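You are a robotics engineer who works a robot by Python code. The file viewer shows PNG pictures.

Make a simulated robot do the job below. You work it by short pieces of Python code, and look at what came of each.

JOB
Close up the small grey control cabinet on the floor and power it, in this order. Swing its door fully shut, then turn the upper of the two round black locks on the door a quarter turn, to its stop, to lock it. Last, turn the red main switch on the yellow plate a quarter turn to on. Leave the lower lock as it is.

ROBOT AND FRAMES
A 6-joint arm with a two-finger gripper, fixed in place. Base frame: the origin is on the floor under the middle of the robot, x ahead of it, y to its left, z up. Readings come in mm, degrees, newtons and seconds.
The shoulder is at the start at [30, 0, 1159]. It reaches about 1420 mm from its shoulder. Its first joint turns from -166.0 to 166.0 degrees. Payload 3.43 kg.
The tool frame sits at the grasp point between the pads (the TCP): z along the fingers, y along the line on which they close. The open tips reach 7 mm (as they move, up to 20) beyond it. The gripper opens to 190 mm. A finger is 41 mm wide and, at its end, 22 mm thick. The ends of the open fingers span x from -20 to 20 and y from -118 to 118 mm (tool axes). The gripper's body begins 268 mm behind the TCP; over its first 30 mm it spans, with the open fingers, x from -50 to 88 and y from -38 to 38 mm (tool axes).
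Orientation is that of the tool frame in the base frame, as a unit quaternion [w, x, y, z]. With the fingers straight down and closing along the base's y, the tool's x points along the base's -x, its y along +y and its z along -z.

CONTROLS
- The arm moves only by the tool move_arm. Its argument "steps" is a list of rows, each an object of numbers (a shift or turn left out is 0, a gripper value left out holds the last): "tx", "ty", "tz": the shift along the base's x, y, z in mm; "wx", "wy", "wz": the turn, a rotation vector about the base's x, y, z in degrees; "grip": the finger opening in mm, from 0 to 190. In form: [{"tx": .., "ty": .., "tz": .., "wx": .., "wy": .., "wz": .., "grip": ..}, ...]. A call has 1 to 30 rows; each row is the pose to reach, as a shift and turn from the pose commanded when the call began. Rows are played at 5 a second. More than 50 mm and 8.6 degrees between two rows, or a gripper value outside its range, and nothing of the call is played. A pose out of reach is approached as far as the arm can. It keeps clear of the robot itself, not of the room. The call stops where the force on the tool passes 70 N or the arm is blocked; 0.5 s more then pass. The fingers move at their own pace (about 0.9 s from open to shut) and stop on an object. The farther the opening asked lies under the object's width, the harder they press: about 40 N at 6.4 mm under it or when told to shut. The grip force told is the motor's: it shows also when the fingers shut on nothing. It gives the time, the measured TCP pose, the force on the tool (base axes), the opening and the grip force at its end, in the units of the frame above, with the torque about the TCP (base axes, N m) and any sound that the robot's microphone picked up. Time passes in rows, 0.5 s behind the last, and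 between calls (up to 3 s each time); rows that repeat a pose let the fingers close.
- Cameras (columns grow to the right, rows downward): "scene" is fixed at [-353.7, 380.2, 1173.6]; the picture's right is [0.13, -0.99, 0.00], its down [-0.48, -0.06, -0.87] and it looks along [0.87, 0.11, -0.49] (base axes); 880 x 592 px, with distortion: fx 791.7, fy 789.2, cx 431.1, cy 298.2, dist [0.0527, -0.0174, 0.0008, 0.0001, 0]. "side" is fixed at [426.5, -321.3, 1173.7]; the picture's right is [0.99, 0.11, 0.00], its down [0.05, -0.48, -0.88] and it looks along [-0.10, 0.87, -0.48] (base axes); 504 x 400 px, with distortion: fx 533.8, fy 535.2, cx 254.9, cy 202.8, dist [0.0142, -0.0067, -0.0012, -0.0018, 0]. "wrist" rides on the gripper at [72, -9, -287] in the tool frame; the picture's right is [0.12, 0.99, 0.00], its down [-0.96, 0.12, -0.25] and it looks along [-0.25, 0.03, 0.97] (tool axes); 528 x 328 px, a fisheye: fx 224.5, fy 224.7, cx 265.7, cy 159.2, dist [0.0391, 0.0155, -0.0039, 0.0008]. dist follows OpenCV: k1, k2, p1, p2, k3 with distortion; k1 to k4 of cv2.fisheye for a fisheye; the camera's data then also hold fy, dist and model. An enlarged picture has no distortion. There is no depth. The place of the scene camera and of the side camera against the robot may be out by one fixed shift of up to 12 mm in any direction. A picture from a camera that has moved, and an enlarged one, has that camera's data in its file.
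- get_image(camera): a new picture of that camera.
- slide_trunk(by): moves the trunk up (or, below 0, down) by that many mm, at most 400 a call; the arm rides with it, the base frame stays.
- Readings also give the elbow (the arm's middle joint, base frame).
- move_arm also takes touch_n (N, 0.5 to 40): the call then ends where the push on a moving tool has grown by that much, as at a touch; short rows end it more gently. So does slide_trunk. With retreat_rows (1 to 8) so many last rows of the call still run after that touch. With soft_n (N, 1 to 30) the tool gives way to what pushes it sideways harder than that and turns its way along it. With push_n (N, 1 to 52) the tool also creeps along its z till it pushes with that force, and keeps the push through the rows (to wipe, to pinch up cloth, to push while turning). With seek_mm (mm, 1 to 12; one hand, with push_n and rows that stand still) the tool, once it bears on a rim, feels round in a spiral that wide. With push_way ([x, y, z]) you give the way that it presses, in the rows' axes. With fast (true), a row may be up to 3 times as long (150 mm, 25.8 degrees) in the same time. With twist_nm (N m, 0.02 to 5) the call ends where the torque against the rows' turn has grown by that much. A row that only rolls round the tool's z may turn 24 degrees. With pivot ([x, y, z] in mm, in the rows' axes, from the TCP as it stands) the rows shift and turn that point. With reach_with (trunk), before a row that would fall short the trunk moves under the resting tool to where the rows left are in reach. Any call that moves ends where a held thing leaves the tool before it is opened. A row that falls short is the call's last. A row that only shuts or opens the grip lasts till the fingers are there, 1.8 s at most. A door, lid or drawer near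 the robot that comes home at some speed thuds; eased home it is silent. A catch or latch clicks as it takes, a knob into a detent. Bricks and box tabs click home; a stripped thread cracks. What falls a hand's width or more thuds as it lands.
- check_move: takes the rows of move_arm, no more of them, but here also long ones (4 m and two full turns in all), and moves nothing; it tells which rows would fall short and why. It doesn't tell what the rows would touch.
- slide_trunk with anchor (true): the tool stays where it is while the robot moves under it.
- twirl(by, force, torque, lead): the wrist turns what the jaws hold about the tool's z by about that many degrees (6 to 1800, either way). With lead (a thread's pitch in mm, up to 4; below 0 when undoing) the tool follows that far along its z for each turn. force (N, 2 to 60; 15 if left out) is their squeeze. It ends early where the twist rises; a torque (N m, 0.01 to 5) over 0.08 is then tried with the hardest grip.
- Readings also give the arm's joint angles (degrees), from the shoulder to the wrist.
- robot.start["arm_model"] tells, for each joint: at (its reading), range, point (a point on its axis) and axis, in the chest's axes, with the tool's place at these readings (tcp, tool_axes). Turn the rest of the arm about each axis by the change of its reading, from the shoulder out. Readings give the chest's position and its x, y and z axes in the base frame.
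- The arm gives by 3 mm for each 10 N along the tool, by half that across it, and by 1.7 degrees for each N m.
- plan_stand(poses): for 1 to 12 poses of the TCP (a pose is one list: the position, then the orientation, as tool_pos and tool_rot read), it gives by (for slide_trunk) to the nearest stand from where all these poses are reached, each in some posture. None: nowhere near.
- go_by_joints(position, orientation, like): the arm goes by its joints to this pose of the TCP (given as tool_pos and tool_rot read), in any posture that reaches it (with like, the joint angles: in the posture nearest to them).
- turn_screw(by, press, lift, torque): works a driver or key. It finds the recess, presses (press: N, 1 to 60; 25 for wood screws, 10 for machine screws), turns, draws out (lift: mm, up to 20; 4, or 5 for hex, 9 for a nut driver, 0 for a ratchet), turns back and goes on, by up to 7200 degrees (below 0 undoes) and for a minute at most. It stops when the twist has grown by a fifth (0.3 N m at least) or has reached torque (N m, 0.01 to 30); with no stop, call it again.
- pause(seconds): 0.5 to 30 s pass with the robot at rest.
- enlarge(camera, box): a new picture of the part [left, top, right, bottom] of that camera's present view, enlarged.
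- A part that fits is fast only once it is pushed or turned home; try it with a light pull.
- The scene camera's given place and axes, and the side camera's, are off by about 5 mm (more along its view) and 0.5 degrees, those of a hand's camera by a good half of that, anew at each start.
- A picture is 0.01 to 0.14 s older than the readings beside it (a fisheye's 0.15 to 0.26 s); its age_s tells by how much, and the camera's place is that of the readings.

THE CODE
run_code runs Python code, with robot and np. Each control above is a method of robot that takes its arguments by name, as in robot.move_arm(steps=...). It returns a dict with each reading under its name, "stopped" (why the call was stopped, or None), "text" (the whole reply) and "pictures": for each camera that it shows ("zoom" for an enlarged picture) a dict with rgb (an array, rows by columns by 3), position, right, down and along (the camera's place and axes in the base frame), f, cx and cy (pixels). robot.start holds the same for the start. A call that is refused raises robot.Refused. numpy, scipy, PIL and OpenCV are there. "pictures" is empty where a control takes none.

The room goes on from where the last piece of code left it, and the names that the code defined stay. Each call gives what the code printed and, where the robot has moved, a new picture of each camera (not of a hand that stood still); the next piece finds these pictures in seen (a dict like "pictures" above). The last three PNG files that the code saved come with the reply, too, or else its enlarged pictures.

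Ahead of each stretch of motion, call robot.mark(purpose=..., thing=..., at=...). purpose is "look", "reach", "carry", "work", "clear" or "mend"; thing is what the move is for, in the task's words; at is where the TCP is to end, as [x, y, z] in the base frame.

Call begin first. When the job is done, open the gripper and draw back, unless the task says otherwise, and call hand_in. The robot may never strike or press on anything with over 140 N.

Request:
begin()

```text
The code runs in /workdir/runs/start0.
time: 0.0
tool_pos: [319.8, 629.0, 888.5]
tool_rot: [0.0, 0.0, 1.0, 0.0]
contact_force: [-0.3, -0.6, 0.1]
wrist_torque: [0.01, 0.02, 0.0]
gripper_width: 189.9
finger_force: 0.1
joint angles: [-65.2, 36.0, 0.0, 102.1, 0.0, 41.9, 65.2]
elbow: [186.9, 339.8, 1595.3]
trunk travel left (down, up): [-136.0, 304.0]
chest position: [0.4, 0.3, 1156.8]
chest axes: [[1.0, 0.0, -0.0004], [0.0, 1.0, -0.0001], [0.0004, 0.0001, 1.0]]
at 0 s; pictures: scene, wrist, side
```

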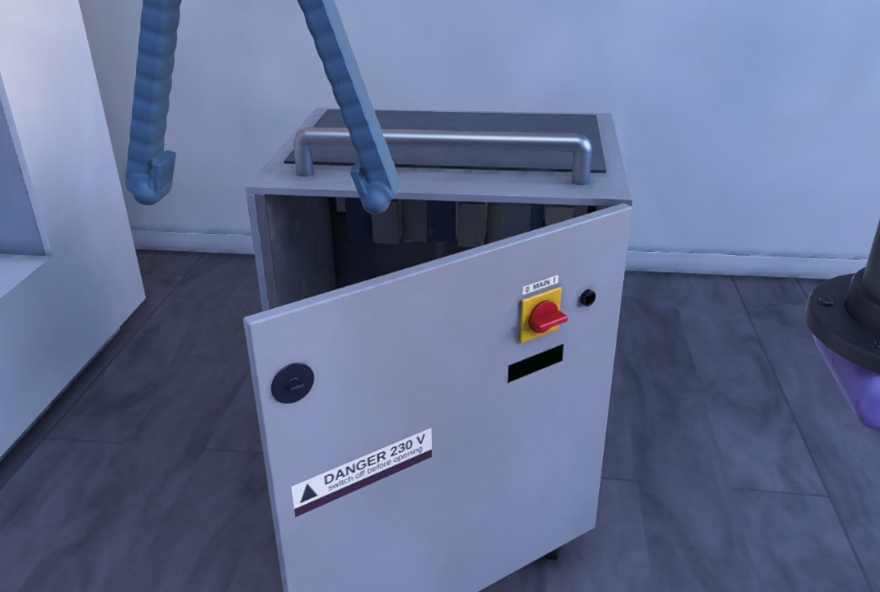

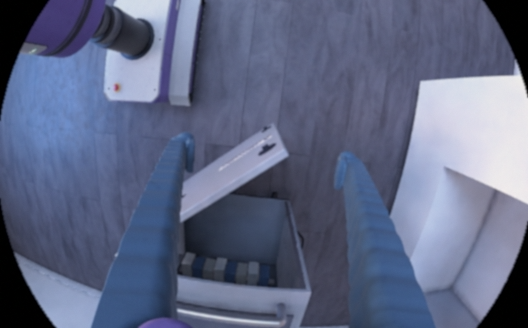

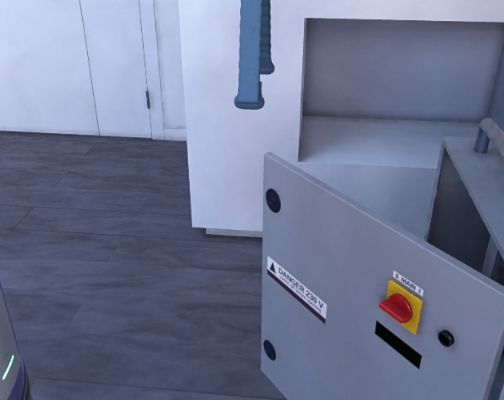

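```python
import json
s=robot.start
for k,v in s.items():
    if k not in('pictures','text'): print(k,v)
for c,p in s['pictures'].items():
    print(c,{k:(v if k!='rgb' else v.shape) for k,v in p.items()})
from PIL import Image
z1=robot.enlarge(camera='scene',box=[240,335,350,435])
z2=robot.enlarge(camera='scene',box=[490,260,620,390])
z3=robot.enlarge(camera='side',box=[240,140,320,230])
print(z1['text'])
print({k:(v if k!='rgb' else v.shape) for k,v in z1['pictures']['zoom'].items()})
```

```text
stopped None
time 0.0
tool_pos [319.8, 629.0, 888.5]
tool_rot [0.0, 0.0, 1.0, 0.0]
contact_force [-0.3, -0.6, 0.1]
wrist_torque [0.01, 0.02, 0.0]
gripper_width 189.9
finger_force 0.1
joint angles [-65.2, 36.0, 0.0, 102.1, 0.0, 41.9, 65.2]
elbow [186.9, 339.8, 1595.3]
trunk travel left (down, up) [-136.0, 304.0]
chest position [0.4, 0.3, 1156.8]
chest axes [[1.0, 0.0, -0.0004], [0.0, 1.0, -0.0001], [0.0004, 0.0001, 1.0]]
arm_model {'at': [-65.2, 36.0, 0.0, 102.09, -0.02, 41.9, 65.21], 'range': [[-164.0, 164.0], [-84.0, 118.0], [0.0, 0.0], [2.0, 147.0], [-164.0, 164.0], [-115.0, 115.0], [-172.0, 172.0]], 'point': [[29.6, -0.1, -176.5], [29.5, -0.2, 1.5], [71.6, 91.1, 139.9], [185.1, 337.0, 436.3], [237.7, 450.8, 364.0], [319.7, 628.1, 146.5], [319.8, 628.2, 76.5]], 'axis': [[0.0004, 0.0001, -1.0], [-0.9078, 0.4194, -0.0003], [0.0, 0.0, 0.0], [-0.9078, 0.4194, -0.0003], [0.2805, 0.6065, -0.744], [-0.9079, 0.4192, -0.0006], [0.0007, 0.0002, -1.0]], 'slides': [False, False, False, False, False, False, False], 'tcp': [320.0, 628.2, -268.5], 'tool_axes': [[-1.0, -0.0001, -0.0007], [-0.0001, 1.0, 0.0002], [0.0007, 0.0002, -1.0]]}
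scene {'position': array([-353.7,  380.2, 1173.6]), 'right': array([ 0.1285, -0.9917,  0.    ]), 'down': array([-0.4814, -0.0624, -0.8743]), 'along': array([ 0.867 ,  0.1124, -0.4854]), 'f': 791.7, 'cx': 431.1, 'cy': 298.2, 'fy': 789.2, 'dist': array([ 0.0527, -0.0174,  0.0008,  0.0001,  0.    ]), 'model': 'radial', 'age_s': 0.034, 'rgb': (592, 880, 3)}
wrist {'position': array([ 248.2,  619.5, 1174.5]), 'right': array([-1.198e-01,  9.928e-01,  9.000e-04]), 'down': array([0.962 , 0.1159, 0.2471]), 'along': array([ 0.2453,  0.0305, -0.9689]), 'f': 224.5, 'cx': 265.7, 'cy': 159.2, 'fy': 224.7, 'dist': array([ 0.0391,  0.0155, -0.0039,  0.0008]), 'model': 'fisheye', 'age_s': 0.222, 'rgb': (328, 528, 3)}
side {'position': array([ 426.5, -321.3, 1173.7]), 'right': array([0.9937, 0.1118, 0.    ]), 'down': array([ 0.0535, -0.4752, -0.8783]), 'along': array([-0.0982,  0.8728, -0.4782]), 'f': 533.8, 'cx': 254.9, 'cy': 202.8, 'fy': 535.2, 'dist': array([ 0.0142, -0.0067, -0.0012, -0.0018,  0.    ]), 'model': 'radial', 'age_s': 0.025, 'rgb': (400, 504, 3)}
5.86 times; it has an f, cx and cy of its own
{'position': array([-353.7,  380.2, 1173.6]), 'right': array([ 0.1285, -0.9917,  0.    ]), 'down': array([-0.4814, -0.0624, -0.8743]), 'along': array([ 0.867 ,  0.1124, -0.4854]), 'f': 4637.0, 'cx': 1234.8, 'cy': -215.2, 'age_s': 0.034, 'rgb': (587, 880, 3)}
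at 0 s; pictures: 002_zoom.png, 003_zoom.png, 004_zoom.png
```

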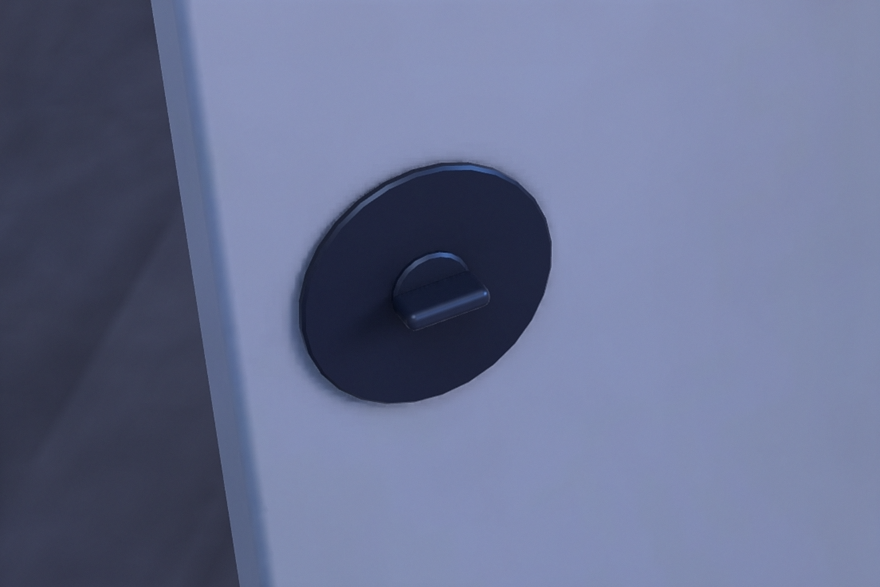

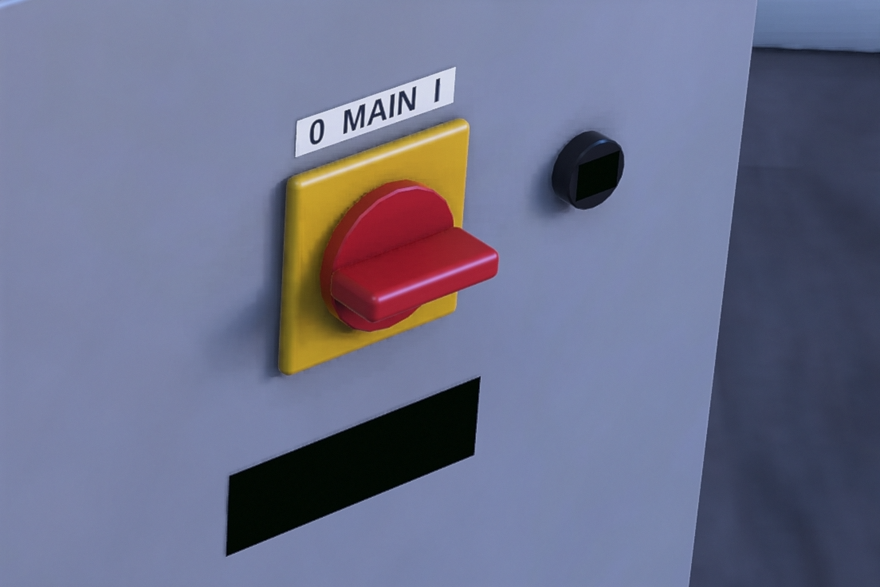

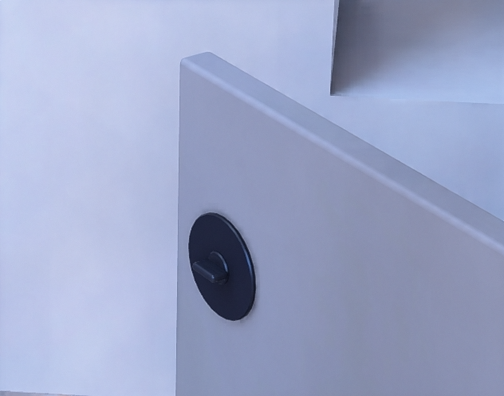

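```python
Z={}
Z['sc_lock']=z1['pictures']['zoom'];Z['sc_sw']=z2['pictures']['zoom'];Z['sd_lock']=z3['pictures']['zoom']
def zoom(name,cam,box):
    r=robot.enlarge(camera=cam,box=box); Z[name]=r['pictures']['zoom']; print(name,r['text'],Z[name]['rgb'].shape); return Z[name]
zoom('sd_sw','side',[370,260,470,375])
zoom('w_door','wrist',[220,110,310,190])
zoom('w_cab','wrist',[170,170,330,328])
```

```text
sd_sw 3.45 times; it has an f, cx and cy of its own (396, 504, 3)
w_door 5.71 times; it has an f, cx and cy of its own (528, 528, 3)
w_cab 2.57 times; it has an f, cx and cy of its own (528, 528, 3)
at 0 s; pictures: 005_zoom.png, 006_zoom.png, 007_zoom.png
```

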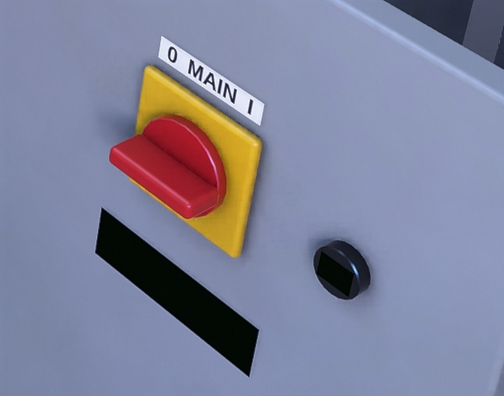

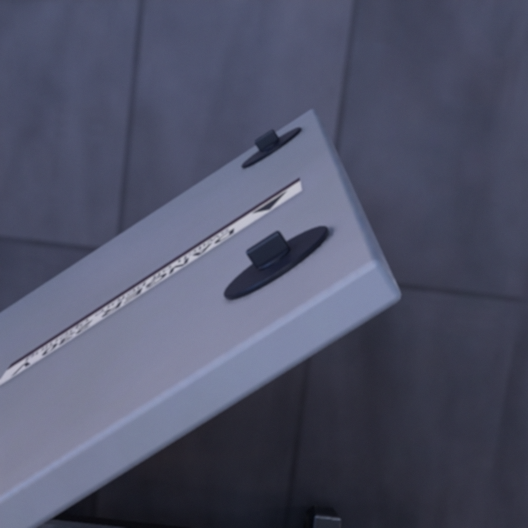

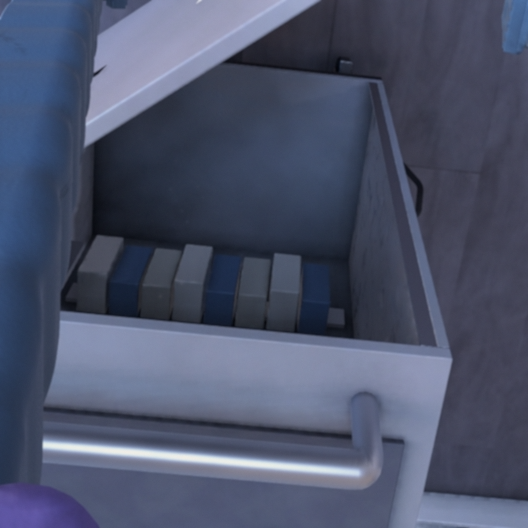

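```python
zoom('sc_hinge','scene',[560,160,680,250])
zoom('sc_left','scene',[220,160,340,340])
zoom('sd_cab','side',[410,110,504,290])
```

```text
sc_hinge 6.51 times; it has an f, cx and cy of its own (587, 880, 3)
sc_left 3.26 times; it has an f, cx and cy of its own (587, 880, 3)
sd_cab 2.20 times; it has an f, cx and cy of its own (396, 504, 3)
at 0 s; pictures: 008_zoom.png, 009_zoom.png, 010_zoom.png
```

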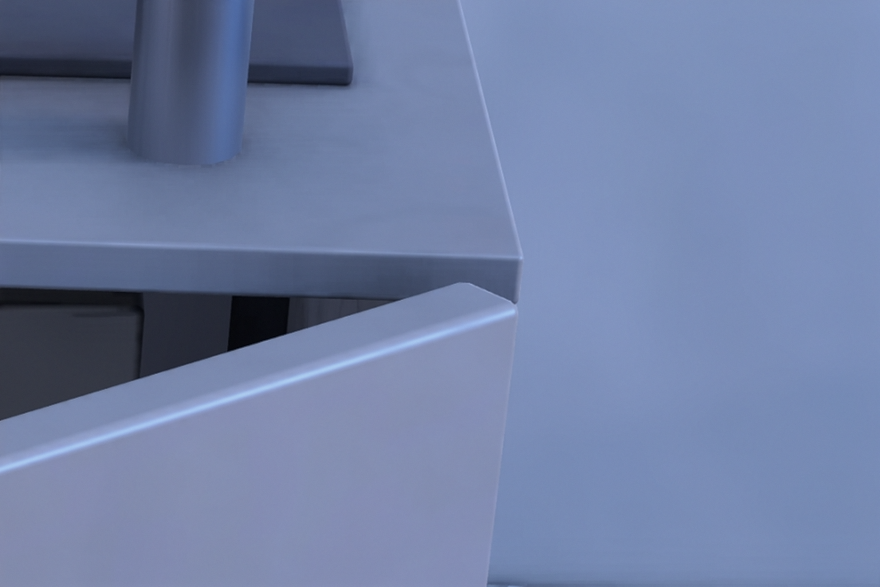

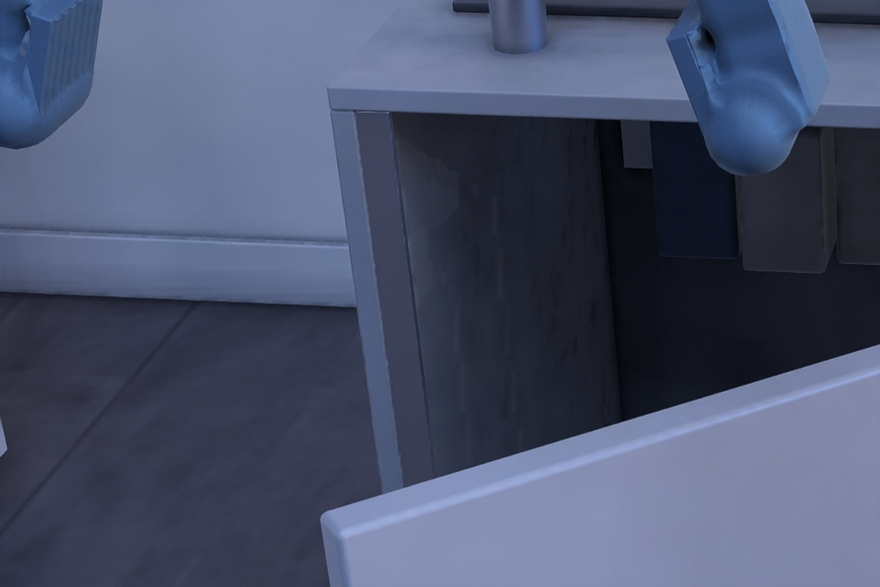

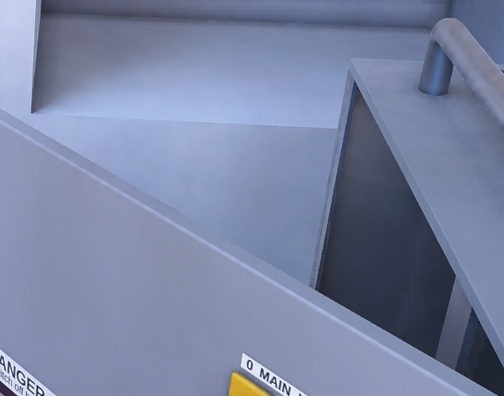

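```python
import cv2
from scipy.spatial.transform import Rotation as R
np.set_printoptions(precision=1,suppress=True,linewidth=150)
def ray(p,u,v):
    if 'dist' in p and p.get('dist') is not None:
        K=np.array([[p['f'],0,p['cx']],[0,p.get('fy',p['f']),p['cy']],[0,0,1]])
        pt=np.array([[[u,v]]],float)
        if p['model']=='fisheye': x,y=cv2.fisheye.undistortPoints(pt,K,np.array(p['dist']))[0,0]
        else: x,y=cv2.undistortPoints(pt,K,np.array(p['dist']))[0,0]
    else:
        x,y=(u-p['cx'])/p['f'],(v-p['cy'])/p.get('fy',p['f'])
    d=x*np.array(p['right'])+y*np.array(p['down'])+np.array(p['along'])
    return np.array(p['position'],float),d/np.linalg.norm(d)
def tri(obs):
    A=np.zeros((3,3));b=np.zeros(3);rs=[]
    for p,u,v in obs:
        o,d=ray(Z[p] if isinstance(p,str) else p,u,v);M=np.eye(3)-np.outer(d,d);A+=M;b+=M@o;rs.append((o,M))
    X=np.linalg.solve(A,b)
    return X,np.array([np.linalg.norm(M@(X-o)) for o,M in rs])
def proj(p,X):
    if isinstance(p,str):p=Z[p]
    d=np.array(X,float)-p['position'];c=np.array([d@p['right'],d@p['down'],d@p['along']])
    if p.get('dist') is not None:
        K=np.array([[p['f'],0,p['cx']],[0,p.get('fy',p['f']),p['cy']],[0,0,1]])
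        if p['model']=='fisheye': return cv2.fisheye.projectPoints(c.reshape(1,1,3),np.zeros(3),np.zeros(3),K,np.array(p['dist']))[0][0,0]
        return cv2.projectPoints(c.reshape(1,3),np.zeros(3),np.zeros(3),K,np.array(p['dist']))[0][0,0]
    return np.array([p['cx']+p['f']*c[0]/c[2],p['cy']+p['f']*c[1]/c[2]])
def onplane(p,u,v,P0,n):
    o,d=ray(Z[p] if isinstance(p,str) else p,u,v);n=np.array(n,float)
    return o+d*((np.array(P0)-o)@n)/(d@n)
for c in s['pictures']: Z[c+'0']=s['pictures'][c]
pts={
'door_tl_front':[('sc_left',341,535),('sd_lock',182,60),('w_door',378,262)],
'wing_tipmid':[('sc_lock',451,310),('sd_lock',203,273),('w_door',262,243)],
'lockdisc':[('sc_lock',426,284),('sd_lock',221,267),('w_door',275,261)],
'cab_tl':[('sc_left',329,88),('sd_cab',351,59),('w_cab',451,359)],
'lab_tl':[('sc_sw',297,120),('sd_sw',162,36)],
'lab_tr':[('sc_sw',456,67),('sd_sw',264,103)],
'lab_bl':[('sc_sw',296,157),('sd_sw',159,58)],
'lab_br':[('sc_sw',454,102),('sd_sw',261,125)],
'disp_tl':[('sc_sw',229,476),('sd_sw',102,207)],
'disp_tr':[('sc_sw',481,376),('sd_sw',259,331)],
'disp_bl':[('sc_sw',226,556),('sd_sw',95,252)],
'disp_br':[('sc_sw',475,455),('sd_sw',250,377)],
'bar_l':[('sc_sw',376,297),('sd_sw',111,149)],
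'bar_r':[('sc_sw',497,253),('sd_sw',188,206)],
'danger_tl':[('scene0',291,487),('side0',267,256)],
'danger_tr':[('scene0',431,428),('side0',327,305)],
'lowlock':[('side0',269.5,350),('w_door',271,147)],
}
P={}
for k,o in pts.items():
    P[k],e=tri(o);print(k,P[k],e)
print(Z['w_door']['along'],Z['w_door']['f'])
```

```text
door_tl_front [333.7 665.5 744.8] [3.5 1.6 2.7]
wing_tipmid [348.4 626.5 655.8] [4.1 1.6 3.1]
lockdisc [355.7 633.1 656. ] [3.6 1.6 2.8]
cab_tl [708.6 796.  747.3] [1.7 0.4 2. ]
lab_tl [565.9 378.2 684.3] [0.4 0.4]
lab_tr [603.3 332.2 685.4] [0.5 0.5]
lab_bl [565.9 377.9 672.2] [0.3 0.3]
lab_br [603.7 331.9 673.7] [0.3 0.3]
disp_tl [552.2 392.4 569.6] [0.8 0.8]
disp_tr [615.1 315.6 571.2] [0.1 0.1]
disp_bl [551.7 392.1 540.8] [1.1 1.1]
disp_br [615.  315.5 542.2] [0.6 0.6]
bar_l [545.9 352.3 638.6] [0.2 0.2]
bar_r [575.5 316.9 638.8] [0.3 0.3]
danger_tl [343.5 641.1 513.9] [2.4 2.4]
danger_tr [472.8 488.3 515.7] [1.7 1.7]
lowlock [355.  635.4 249.8] [0.7 0.7]
[ 0.2  0.  -1. ] 1282.9
at 0 s; pictures: none, as the robot has not moved
```

```python
a=P['door_tl_front'];b=(P['disp_tr']+P['disp_br'])/2
u=(a-b);u[2]=0;u/=np.linalg.norm(u)  # hinge -> free edge
n=np.array([-u[1],u[0],0]) # outward
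print(u*100,n*100,np.degrees(np.arctan2(u[1],u[0])))
h=onplane('sc_hinge',516,308,a,n);print('hinge front top',h,np.linalg.norm(h-a))
print('hinge rear top',onplane('sc_hinge',468,282,h,[0,0,1]))
c1=P['cab_tl']
c2=onplane('sc_hinge',522,258,[0,0,749],[0,0,1]);print('cab tr',c2,np.linalg.norm(c1-c2),np.degrees(np.arctan2(*(c1-c2)[[1,0]])))
print('cab_tl by scene',onplane('sc_left',329,88,[0,0,749],[0,0,1]))
for uv in [(451,359),(62,321)]: print(onplane('w_cab',*uv,[0,0,748],[0,0,1]))
for uv in [(351,59),(504,345)]: print(onplane('sd_cab',*uv,[0,0,748],[0,0,1]))
print('door thickness',onplane('w_door',378,262,a,[0,0,1]),onplane('w_door',402,297,a,[0,0,1]))
for k in P: d=P[k]-h;print(k,np.array([d@u,d@n,P[k][2]]))
zoom('w_lock','wrist',[252,135,282,165])
zoom('sc_lock2','scene',[270,365,316,403])
zoom('sd_lock2','side',[258,185,288,217])
```

```text
[-62.7  77.9   0. ] [-77.9 -62.7   0. ] 128.80560870636444
hinge front top [676.5 239.2 758.3] 547.2125597277601
hinge rear top [689.8 248.  758.3]
cab tr [728.6 232.2 749. ] 564.1686138865075 92.0348281218329
cab_tl by scene [706.  793.2 749. ]
[706. 797. 748.]
[705.7 441.8 748. ]
[708.6 794.5 748. ]
[709.1 312.9 748. ]
door thickness [332.7 668.  744.8] [343.9 677.9 744.8]
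door_tl_front [547.   -0.  744.8]
wing_tipmid [507.4  13.  655.8]
lockdisc [508.    3.1 656. ]
cab_tl [ 413.8 -373.9  747.3]
lab_tl [177.6  -1.  684.3]
lab_tr [118.3  -1.3 685.4]
lab_bl [177.3  -0.8 672.2]
lab_br [117.9  -1.4 673.7]
disp_tl [197.3   0.8 569.6]
disp_tr [ 98.   -0.1 571.2]
disp_bl [197.3   1.4 540.8]
disp_br [ 98.    0.1 542.2]
bar_l [170.   30.9 638.6]
bar_r [123.8  30.  638.8]
danger_tl [521.9   7.6 513.9]
danger_tr [321.8   2.6 515.7]
lowlock [510.2   2.2 249.8]
w_lock 8.77 times; it has an f, cx and cy of its own (528, 528, 3)
sc_lock2 15.39 times; it has an f, cx and cy of its own (587, 880, 3)
sd_lock2 12.38 times; it has an f, cx and cy of its own (396, 504, 3)
at 0 s; pictures: 011_zoom.png, 012_zoom.png, 013_zoom.png
```

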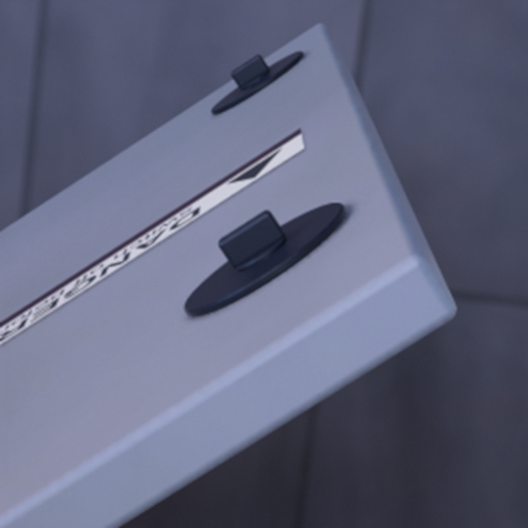

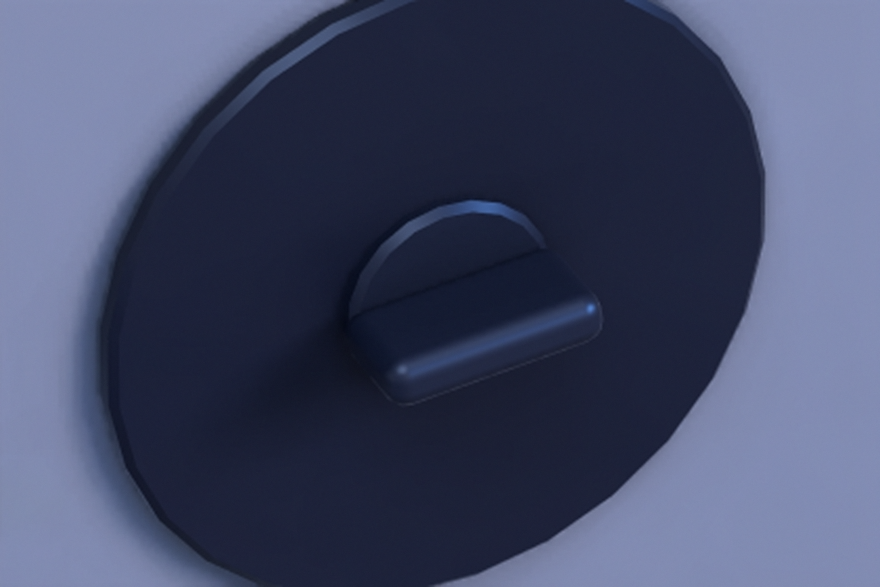

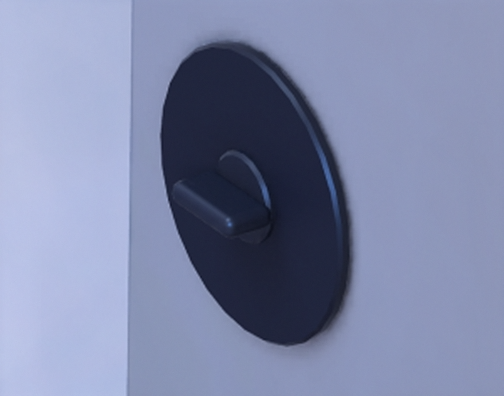

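```python
zoom('sc_fL','scene',[110,135,200,215])
zoom('sc_fR','scene',[330,140,420,220])
zoom('sd_f','side',[220,50,290,120])
```

```text
sc_fL 7.34 times; it has an f, cx and cy of its own (587, 880, 3)
sc_fR 7.32 times; it has an f, cx and cy of its own (587, 880, 3)
sd_f 5.68 times; it has an f, cx and cy of its own (396, 504, 3)
at 0 s; pictures: 014_zoom.png, 015_zoom.png, 016_zoom.png
```

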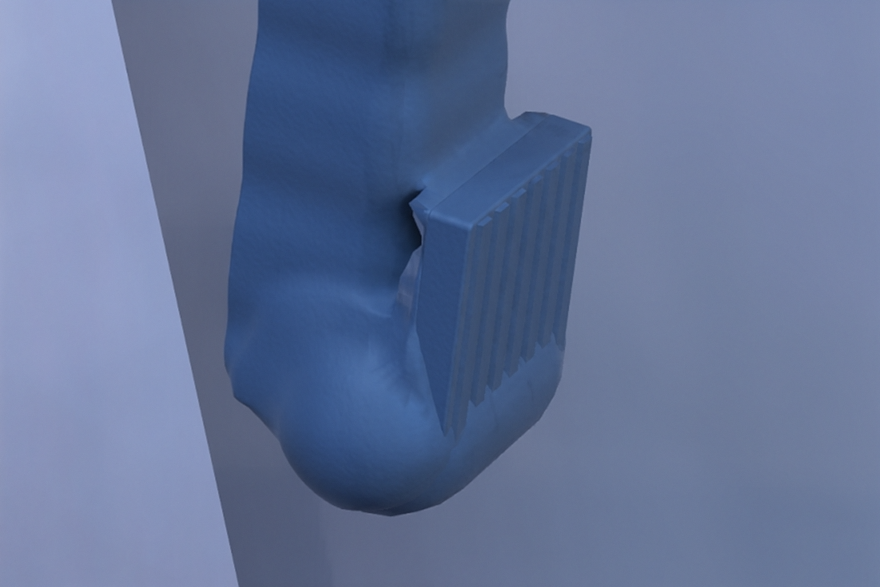

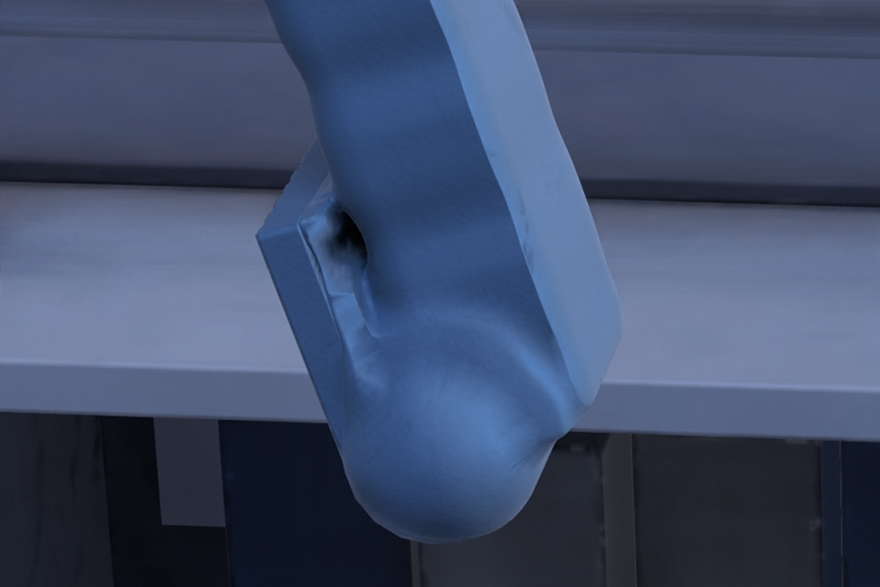

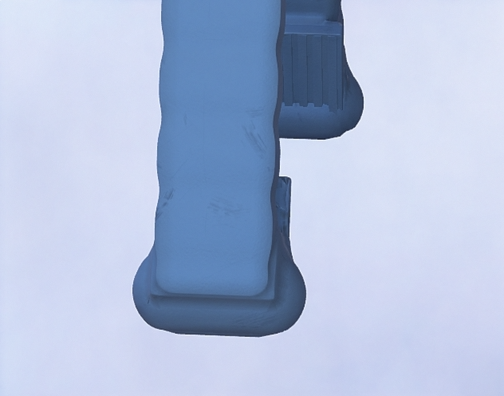

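```python
zoom('w_fA','wrist',[155,120,215,180])
zoom('w_fB','wrist',[320,140,380,200])
zoom('sd_low','side',[235,240,345,400])
```

```text
w_fA 7.67 times; it has an f, cx and cy of its own (528, 528, 3)
w_fB 7.57 times; it has an f, cx and cy of its own (528, 528, 3)
sd_low 2.48 times; it has an f, cx and cy of its own (396, 504, 3)
at 0 s; pictures: 017_zoom.png, 018_zoom.png, 019_zoom.png
```

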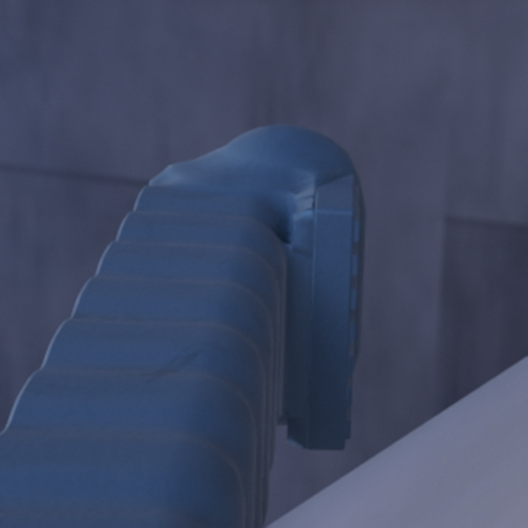

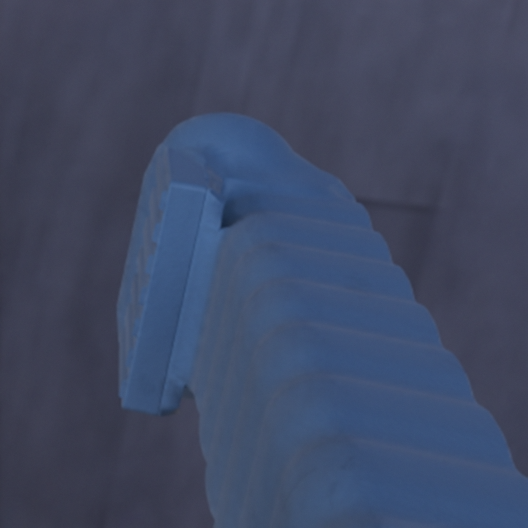

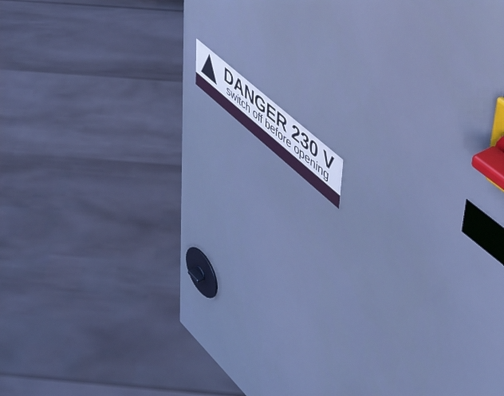

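```python
zoom('sc_dang','scene',[270,410,450,530])
zoom('sc_bot','scene',[500,480,650,580])
zoom('w_mid','wrist',[170,110,300,230])
```

```text
sc_dang 4.90 times; it has an f, cx and cy of its own (587, 880, 3)
sc_bot 5.90 times; it has an f, cx and cy of its own (587, 880, 3)
w_mid 3.77 times; it has an f, cx and cy of its own (528, 528, 3)
at 0 s; pictures: 020_zoom.png, 021_zoom.png, 022_zoom.png
```

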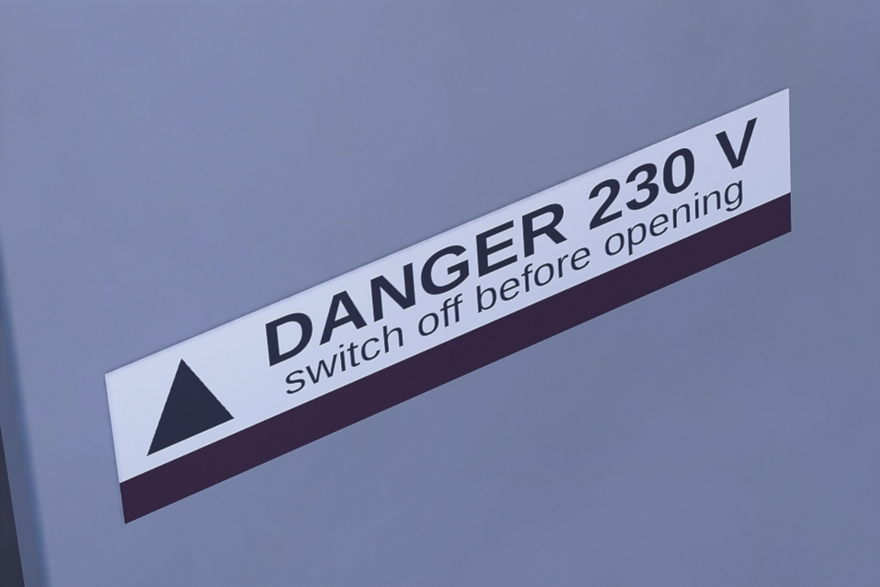

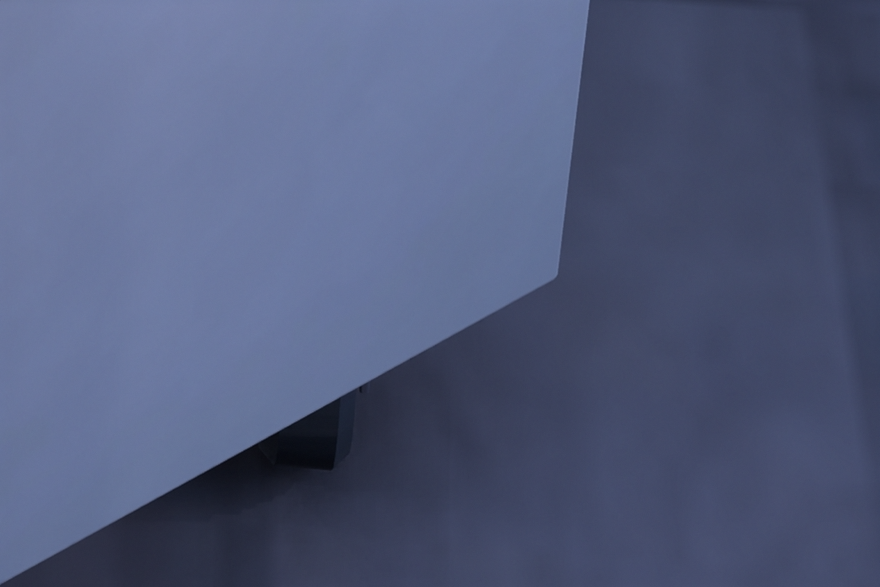

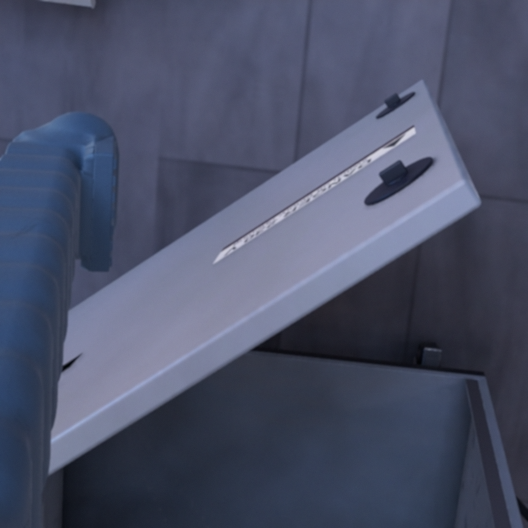

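```python
from scipy.optimize import least_squares
def camof(name): return 'scene' if name.startswith('sc') else ('side' if name.startswith('s') else 'wrist')
T0=np.array(s['tool_pos'])
init=dict(Hx=690,Hy=240,th=128.8,Wd=550,zt=745,zb=160,d0=520,d1=320,dz0=515,dz1=465,l0=177,l1=118,lz0=685,lz1=673,p0=197,p1=98,pz0=570,pz1=541,
 ku=508,kz=656,kn=13,kl=7,bu=147,bl=23,bn=30,bz=638,Cx=707,Cy=795,Cz=748,psi=90,W=560,fa=15,fb=88,fc=30,tk=15,kz2=250)
names=list(init)
def model(q):
    t=np.radians(q['th']);u=np.array([np.cos(t),np.sin(t),0]);n=np.array([-u[1],u[0],0])
    D=lambda a,b,z:np.array([q['Hx'],q['Hy'],z])+a*u+b*n
    ps=np.radians(q['psi']);cu=np.array([np.cos(ps),np.sin(ps),0]);C=np.array([q['Cx'],q['Cy'],q['Cz']])
    F=lambda sx,sy:T0+np.array([sx*q['fa'],sy*q['fb'],q['fc']])
    return [
    (D(q['Wd']-1,-1,q['zt']-1),[('sc_left',341,535),('sd_lock',182,60),('w_door',378,262),('w_lock',417,256)]),
    (D(q['Wd']-1,-q['tk']+1,q['zt']-1),[('sc_left',323,514),('sd_lock',211,53),('w_door',401,296),('w_lock',456,313)]),
    (D(1,-1,q['zt']-1),[('sc_hinge',514,309)]),
    (D(1,-q['tk']+1,q['zt']-1),[('sc_hinge',468,284)]),
    (D(q['Wd']-1,-1,q['zb']),[('sd_low',180,321),('w_door',311,109),('w_lock',320,23)]),
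    (D(1,-1,q['zb']),[('sc_bot',557,276)]),
    (D(q['d0'],.3,q['dz0']),[('sc_dang',105,375),('sd_low',196,38),('w_lock',304,148)]),
    (D(q['d1'],.3,q['dz0']),[('sc_dang',789,88),('sd_low',343,160),('w_mid',213,264)]),
    (D(q['d0'],.3,q['dz1']),[('sc_dang',125,524),('sd_low',195.5,84),('w_lock',301,128)]),
    (D(q['d1'],.3,q['dz1']),[('sc_dang',791,231),('sd_low',339,209)]),
    (D(q['l0'],.3,q['lz0']),pts['lab_tl']),(D(q['l1'],.3,q['lz0']),pts['lab_tr']),(D(q['l0'],.3,q['lz1']),pts['lab_bl']),(D(q['l1'],.3,q['lz1']),pts['lab_br']),
    (D(q['p0'],.8,q['pz0']),pts['disp_tl']),(D(q['p1'],.8,q['pz0']),pts['disp_tr']),(D(q['p0'],.8,q['pz1']),pts['disp_bl']),(D(q['p1'],.8,q['pz1']),pts['disp_br']),
    (D(q['ku']+q['kl'],q['kn'],q['kz']),[('sc_lock2',402,372),('sd_lock2',178,183),('w_lock',269,213)]),
    (D(q['ku']-q['kl'],q['kn'],q['kz']),[('sc_lock2',591,309),('sd_lock2',229,222),('w_lock',222,241)]),
    (D(q['bu']+q['bl'],q['bn'],q['bz']),pts['bar_l']),(D(q['bu']-q['bl'],q['bn'],q['bz']),pts['bar_r']),
    (C,pts['cab_tl']),(C-cu*q['W'],[('sc_hinge',522,258)]),
    (F(-1,1),[('sc_fL',470,228),('w_fB',170,184)]),(F(1,1),[('sc_fL',591,128),('w_fB',122,405),('sd_f',342,34)]),
    (F(-1,-1),[('sc_fR',257,236),('w_fA',353,213)]),(F(1,-1),[('w_fA',346,448),('sd_f',290,178)]),
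    ],[(C,cu,('w_cab',62,321)),(C,cu,('sd_cab',504,345)),(D(0,-1,q['zt']-1),u,('w_mid',52,441))]
def corr(p,dp,dr):
    Rm=R.from_rotvec(np.radians(dr)).as_matrix();p2=dict(p);p2['position']=p['position']+dp
    for k in('right','down','along'):p2[k]=Rm@p[k]
    return p2
def unpack(x):
    q=dict(zip(names,x));c=x[len(names):]
    cams={'scene':(c[0:3]+c[18:21],c[3:6]),'side':(c[6:9]+c[18:21],c[9:12]),'wrist':(c[12:15],c[15:18])}
    return q,cams,c
def res(x,show=False):
    q,cams,c=unpack(x);r=[]
    PP,LL=model(q)
    for X,obs in PP:
        for nm,uu,vv in obs:
            p=corr(Z[nm],*cams[camof(nm)]);e=(proj(p,X)-[uu,vv])*np.linalg.norm(X-p['position'])/p['f']
            r+=list(e/0.6)
            if show:print(nm,uu,vv,e)
    for X,d,(nm,uu,vv) in LL:
        o,dd=ray(corr(Z[nm],*cams[camof(nm)]),uu,vv);m=np.cross(d,dd);m/=np.linalg.norm(m);r.append((X-o)@m/0.8)
        if show:print('line',r[-1])
    sg=np.array([4]*3+[.4]*3+[4]*3+[.4]*3+[2.5]*3+[.25]*3+[6]*3)
    return np.r_[r,c/sg]
sol=least_squares(res,np.r_[[init[k] for k in names],np.zeros(21)],loss='soft_l1')
q,cams,c=unpack(sol.x);res(sol.x,True)
sd=np.sqrt(np.diag(np.linalg.inv(sol.jac.T@sol.jac)))
print({k:(round(q[k],1),round(sd[i],1)) for i,k in enumerate(names)})
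np.set_printoptions(precision=2);print(cams)
```

```text
sc_left 341 535 [-0.1  0. ]
sd_lock 182 60 [-0.1 -0. ]
w_door 378 262 [-0.6 -0.3]
w_lock 417 256 [0.3 0.2]
sc_left 323 514 [-0.   0.2]
sd_lock 211 53 [-0.6 -0.2]
w_door 401 296 [-0.4  0.6]
w_lock 456 313 [-0.3  0.1]
sc_hinge 514 309 [ 0.5 -0.3]
sc_hinge 468 284 [-1.1  0.1]
sd_low 180 321 [ 0.1 -0. ]
w_door 311 109 [ 1.  -0.1]
w_lock 320 23 [0.  0.1]
sc_bot 557 276 [0.2 0.1]
sc_dang 105 375 [-0.1 -0.1]
sd_low 196 38 [0.4 0.4]
w_lock 304 148 [ 0.3 -0.1]
sc_dang 789 88 [-0.2  0.2]
sd_low 343 160 [ 0.1 -0.2]
w_mid 213 264 [-0.5  0.5]
sc_dang 125 524 [-0.1 -0. ]
sd_low 195.5 84 [ 0.1 -0. ]
w_lock 301 128 [-0.1 -0.2]
sc_dang 791 231 [-0.   0.1]
sd_low 339 209 [-0.2 -0.1]
sc_sw 297 120 [-0.   0.1]
sd_sw 162 36 [ 0.3 -0. ]
sc_sw 456 67 [-0.3 -0.2]
sd_sw 264 103 [0.4 0.3]
sc_sw 296 157 [-0.2 -0.1]
sd_sw 159 58 [ 0.1 -0.3]
sc_sw 454 102 [-0.5  0. ]
sd_sw 261 125 [-0.2  0.4]
sc_sw 229 476 [0.1 0.1]
sd_sw 102 207 [-0.4  0.1]
sc_sw 481 376 [0.2 0.1]
sd_sw 259 331 [ 0.  -0.3]
sc_sw 226 556 [ 0.1 -0.1]
sd_sw 95 252 [-0.2  0.2]
sc_sw 475 455 [ 0.2 -0.4]
sd_sw 250 377 [-0.4  0.1]
sc_lock2 402 372 [-0.2  0.1]
sd_lock2 178 183 [-0.1  0.3]
w_lock 269 213 [-0.3 -0.1]
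sc_lock2 591 309 [-0.2 -0.2]
sd_lock2 229 222 [-0.  -0.2]
w_lock 222 241 [-0.1  0.3]
sc_sw 376 297 [0.  0.6]
sd_sw 111 149 [ 0.3 -0.2]
sc_sw 497 253 [0.2 0. ]
sd_sw 188 206 [-0.  -0.3]
sc_left 329 88 [ 0.2 -0.2]
sd_cab 351 59 [ 0.3 -0.1]
w_cab 451 359 [ 0.2 -0.5]
sc_hinge 522 258 [ 0.  -0.1]
sc_fL 470 228 [ 0.5 -0.2]
w_fB 170 184 [ 0.3 -0. ]
sc_fL 591 128 [0.2 0.2]
w_fB 122 405 [0.3 0.2]
sd_f 342 34 [-0.   0.2]
sc_fR 257 236 [ 0.1 -0. ]
w_fA 353 213 [ 0.3 -0.2]
w_fA 346 448 [-0.2 -0.2]
sd_f 290 178 [ 0.  -0.2]
line -0.12805309520576713
line 0.1495867973162273
line 0.42563756830603133
Traceback (most recent call last):
  File "code9", line 56, in <module>
    sd=np.sqrt(np.diag(np.linalg.inv(sol.jac.T@sol.jac)))
                       ~~~~~~~~~~~~~^^^^^^^^^^^^^^^^^^^
numpy.linalg.LinAlgError: Singular matrix
at 0 s; pictures: none, as the robot has not moved
```

```python
sd=np.sqrt(np.diag(np.linalg.pinv(sol.jac.T@sol.jac)))
print({k:(float(round(q[k],1)),float(round(sd[i],1))) for i,k in enumerate(names)})
np.set_printoptions(precision=2);print(cams)
def CZ(nm): return corr(Z[nm],*cams[camof(nm)])
t=np.radians(q['th']);u=np.array([np.cos(t),np.sin(t),0]);n=np.array([-u[1],u[0],0]);H=np.array([q['Hx'],q['Hy'],0])
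def dp(nm,uu,vv,off):
    X=onplane(CZ(nm),uu,vv,H+n*off,n);return np.array([(X-H)@u,off,X[2]])
def circ(nm,uv,off):
    A=np.array([dp(nm,*x,off)[[0,2]] for x in uv]);M=np.c_[2*A,np.ones(len(A))];k=np.linalg.lstsq(M,(A**2).sum(1),rcond=None)[0];return k[:2],np.sqrt(k[2]+k[0]**2+k[1]**2)
for off in(0,2,3,4,5):
    print(off,'disc',circ('sc_lock',[(304,315),(322,258),(380,192),(455,168),(520,187),(551,250),(520,335),(450,391),(388,403),(325,376)],off),
     circ('sd_lock2',[(161,130),(175,72),(210,47),(270,82),(322,180),(336,260),(316,331),(285,345),(222,300),(176,215)],off))
    print('   hub',circ('sc_lock2',[(357,305),(385,250),(440,213),(480,206),(522,220),(542,245)],off),circ('sd_lock2',[(221,158),(232,154),(252,170),(266,197),(269,225),(258,243)],off))
print('wing face',[dp('sc_lock2',*x,q['kn']) for x in[(395,368),(402,404),(598,300),(600,335)]])
print('bar face',[dp('sc_sw',*x,q['bn']) for x in[(376,296),(375,320),(497,252),(496,276)]])
print('plate',[dp('sc_sw',*x,5) for x in[(295,181),(470,120),(287,375),(456,308)]])
# finger outline in the tool's y,z (near side x=-15)
for uv in [(470,228),(447,435),(390,516),(280,440),(235,397)]: print(onplane(CZ('sc_fL'),*uv,T0+[-13,0,0],[1,0,0])-T0)
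for uv in [(257,236),(341,455),(430,543),(553,441),(297,222)]: print(onplane(CZ('sc_fR'),*uv,T0+[-13,0,0],[1,0,0])-T0)
```

```text
{'Hx': (688.1, 2.7), 'Hy': (242.9, 2.7), 'th': (130.1, 0.1), 'Wd': (555.3, 3.6), 'zt': (741.3, 3.9), 'zb': (140.8, 7.5), 'd0': (533.0, 3.5), 'd1': (332.9, 2.3), 'dz0': (505.3, 5.2), 'dz1': (455.5, 5.5), 'l0': (187.3, 1.5), 'l1': (127.6, 1.3), 'lz0': (673.6, 4.2), 'lz1': (661.5, 4.3), 'p0': (207.7, 1.6), 'p1': (107.5, 1.1), 'pz0': (557.4, 4.9), 'pz1': (528.0, 5.0), 'ku': (516.0, 3.4), 'kz': (651.9, 4.3), 'kn': (11.8, 0.4), 'kl': (7.4, 0.3), 'bu': (157.5, 1.4), 'bl': (23.3, 0.4), 'bn': (31.9, 0.6), 'bz': (626.7, 4.4), 'Cx': (709.6, 2.8), 'Cy': (799.9, 1.7), 'Cz': (743.0, 4.0), 'psi': (90.0, 0.2), 'W': (558.4, 3.8), 'fa': (18.3, 0.3), 'fb': (87.7, 0.6), 'fc': (35.4, 3.0), 'tk': (17.6, 0.5), 'kz2': (109.0, 0.0)}
{'scene': (array([ 4.3 ,  1.64, -6.08]), array([ 0.86,  0.32, -0.08])), 'side': (array([-3.37, -3.46, -2.74]), array([-0.02, -0.27,  0.01])), 'wrist': (array([-0.54, -1.24,  0.54]), array([0.14, 0.08, 0.11]))}
0 disc (array([515.04, 648.93]), np.float64(25.632163586215608)) (array([519.83, 647.96]), np.float64(24.99759697750624))
   hub (array([514.46, 648.04]), np.float64(7.610305830888192)) (array([521.61, 646.36]), np.float64(7.900598970878022))
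2 disc (array([515.77, 650.4 ]), np.float64(25.559415909624175)) (array([517.07, 649.81]), np.float64(24.90959374636065))
   hub (array([515.2 , 649.52]), np.float64(7.588706715169686)) (array([518.85, 648.21]), np.float64(7.872785167914487))
3 disc (array([516.14, 651.14]), np.float64(25.523042071335528)) (array([515.69, 650.73]), np.float64(24.86559213077467))
   hub (array([515.57, 650.26]), np.float64(7.577907157292692)) (array([517.46, 649.13]), np.float64(7.858878266462418))
4 disc (array([516.51, 651.88]), np.float64(25.486668233041343)) (array([514.31, 651.65]), np.float64(24.821590515209156))
   hub (array([515.93, 650.99]), np.float64(7.567107599447392)) (array([516.08, 650.05]), np.float64(7.8449713649288855))
5 disc (array([516.87, 652.61]), np.float64(25.45029439473817)) (array([512.93, 652.57]), np.float64(24.777588899632498))
   hub (array([516.3 , 651.73]), np.float64(7.556308041576148)) (array([514.7 , 650.98]), np.float64(7.831064463439815))
wing face [array([523.71,  11.8 , 652.5 ]), array([523.52,  11.8 , 649.24]), array([507.75,  11.8 , 652.13]), array([507.9 ,  11.8 , 649.08])]
bar face [array([180.96,  31.86, 627.7 ]), array([180.78,  31.86, 619.46]), array([134.7 ,  31.86, 627.18]), array([134.33,  31.86, 618.76])]
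plate [array([190.99,   5.  , 656.75]), array([124.39,   5.  , 656.56]), array([190.58,   5.  , 589.81]), array([124.46,   5.  , 590.63])]
[-13.    91.03  33.17]
[-13.    99.47   5.21]
[-13.   109.42  -6.28]
[-13.   122.28   3.72]
[-13.   127.16   9.42]
[-13.   -86.27  33.38]
[-13.   -95.01   5.06]
[ -13.   -105.65   -6.34]
[ -13.   -121.81    7.9 ]
[-13.   -91.36  35.33]
at 0 s; pictures: none, as the robot has not moved
```

```python
am=s['arm_model']
def fk(j,chest=np.array([0.4,0.3,1156.8])):
    Rm=np.eye(3);t=np.zeros(3);ptsj=[]
    for i in range(7):
        p=np.array(am['point'][i]);ax=np.array(am['axis'][i]);ptsj.append(Rm@p+t+chest)
        if np.linalg.norm(ax)<.5: continue
        Ri=R.from_rotvec(ax/np.linalg.norm(ax)*np.radians(j[i]-am['at'][i])).as_matrix()
        t=t+Rm@(p-Ri@p);Rm=Rm@Ri
    return Rm@np.array(am['tcp'])+t+chest,Rm@np.array(am['tool_axes']).T,np.array(ptsj)
def ik(p,Rm,j0):
    idx=[0,1,3,4,5,6]
    def f(x):
        j=np.zeros(7);j[idx]=x;a,b,_=fk(j);return np.r_[a-p,300*R.from_matrix(b@Rm.T).as_rotvec()]
    r=least_squares(f,np.array(j0)[idx]);j=np.zeros(7);j[idx]=r.x;return j,np.linalg.norm(r.fun)
print('furniture',onplane(CZ('side0'),205,235,[0,0,0],[0,0,1]),onplane(CZ('side0'),262,238,[0,0,0],[0,0,1]),onplane(CZ('scene0'),0,461,[0,0,0],[0,0,1]),onplane(CZ('scene0'),120,330,[0,0,0],[0,0,1]))
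print(onplane(CZ('wrist0'),420,82,[0,0,50],[0,0,1]),'base',onplane(CZ('wrist0'),190,106,[0,0,100],[0,0,1]))
R0=R.from_quat([0,1,0,0]).as_matrix()
RA=np.array([[0,1,0],[0,0,1],[1,0,0]],float).T  # x=+Y,y=+Z,z=+X
RB=np.array([[0,-1,0],[0,0,-1],[1,0,0]],float).T
pre=H+516*u+60*n+[0,0,651]
print(pre)
for nm,RR in(('A',RA),('B',RB)):
    rv=R.from_matrix(RR@R0.T).as_rotvec();print(nm,np.degrees(rv))
    j=s['joint angles']
    for k in np.linspace(0,1,11):
        j,e=ik(T0+(pre-T0)*k,R.from_rotvec(rv*k).as_matrix()@R0,j);print(round(k,1),j,round(e,1),fk(j)[2][5])
    for p in([500,730,651],[670,759,651],[650,400,623]):
        j,e=ik(np.array(p),RR,j);print(p,j,round(e,1),fk(j)[2][3])
```

```text
furniture [  15.11 1509.39    0.  ] [ 250.63 1514.44    0.  ] [ 890.31 1519.85    0.  ] [1446.6  1518.28    0.  ]
[ -23.11 1470.74   50.  ] base [296.94 255.47 100.  ]
[310.07 599.26 651.  ]
A [ 69.28 -69.28 -69.28]
0.0 [-65.24  36.02   0.   102.02   0.03  41.98  65.22] 0.0 [ 319.79  628.98 1303.5 ]
0.1 [-67.81  33.53   0.   113.27 -10.31  24.77  83.8 ] 0.0 [ 266.01  579.2  1273.7 ]
0.2 [-71.61  33.63   0.   122.8  -56.62  12.79 140.01] 0.0 [ 208.54  537.52 1232.1 ]
0.3 [ -76.66   36.82    0.    129.98 -114.87   21.21  210.51] 0.0 [ 149.78  505.71 1179.49]
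0.4 [ -82.67   43.06    0.    134.04 -124.92   37.04  235.63] 0.0 [  92.21  484.87 1117.07]
0.5 [ -88.98   51.4     0.    134.28 -121.79   50.98  249.92] 0.0 [  38.38  475.84 1046.55]
0.6 [ -94.7    60.42    0.    130.54 -113.66   61.2   259.69] 0.0 [ -9.41 478.9  969.98]
0.7 [ -99.1    69.15    0.    123.3  -103.54   68.59  265.71] 0.0 [-49.1  493.78 889.67]
0.8 [-101.85   77.38    0.    113.26  -93.36   75.04  268.69] 0.0 [-79.01 519.7  808.08]
0.9 [-102.98   85.31    0.    100.92  -84.38   82.    269.72] 0.0 [-97.88 555.41 727.76]
1.0 [-102.7    93.27    0.     86.38  -77.3    90.05  269.65] 0.0 [-104.93  599.21  651.17]
[500, 730, 651] [-85.69  96.59   0.    66.12 -94.1   88.7  252.74] 0.0 [  72.02  559.63 1048.24]
[670, 759, 651] [ -73.49  100.38    0.     52.06 -104.72   82.42  243.41] 0.0 [ 186.98  529.93 1011.41]
[650, 400, 623] [ -62.86   97.33    0.    103.44 -115.61   99.28  288.64] 0.0 [ 285.17  498.17 1041.12]
B [-69.28 -69.28  69.28]
0.0 [-65.24  36.02   0.   102.02   0.03  41.98  65.22] 0.0 [ 319.79  628.98 1303.5 ]
0.1 [-70.65  39.54   0.    99.59 -12.77  45.33  73.05] 0.0 [ 265.99  672.8  1273.71]
0.2 [-75.85  43.72   0.    97.55 -23.73  49.43  79.09] 0.0 [ 208.46  708.52 1232.09]
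0.3 [-80.73  48.5    0.    95.81 -33.11  53.99  83.58] 0.0 [ 149.65  734.47 1179.43]
0.4 [-85.25  53.84   0.    94.31 -41.21  58.8   86.83] 0.0 [  92.11  749.38 1116.98]
0.5 [-89.36  59.66   0.    92.95 -48.34  63.76  89.08] 0.0 [  38.3   752.46 1046.45]
0.6 [-93.04  65.9    0.    91.67 -54.73  68.81  90.5 ] 0.0 [ -9.47 743.45 969.86]
0.7 [-96.25  72.47   0.    90.39 -60.61  73.94  91.22] 0.0 [-49.15 722.61 889.54]
0.8 [-98.98  79.3    0.    89.08 -66.19  79.17  91.3 ] 0.0 [-79.05 690.72 807.95]
0.9 [-101.16   86.27    0.     87.73  -71.67   84.52   90.77] 0.0 [-97.9  649.05 727.62]
1.0 [-102.7    93.29    0.     86.35  -77.3    90.05   89.64] 0.0 [-104.93  599.29  651.03]
[500, 730, 651] [-85.7   96.61   0.    66.08 -94.1   88.7   72.73] 0.0 [  72.02  559.6  1048.05]
[670, 759, 651] [ -73.49  100.41    0.     52.01 -104.71   82.41   63.38] 0.0 [ 186.95  529.87 1011.17]
[650, 400, 623] [ -62.86   97.34    0.    103.42 -115.61   99.27  108.63] 0.0 [ 285.12  498.17 1041.01]
at 0 s; pictures: none, as the robot has not moved
```

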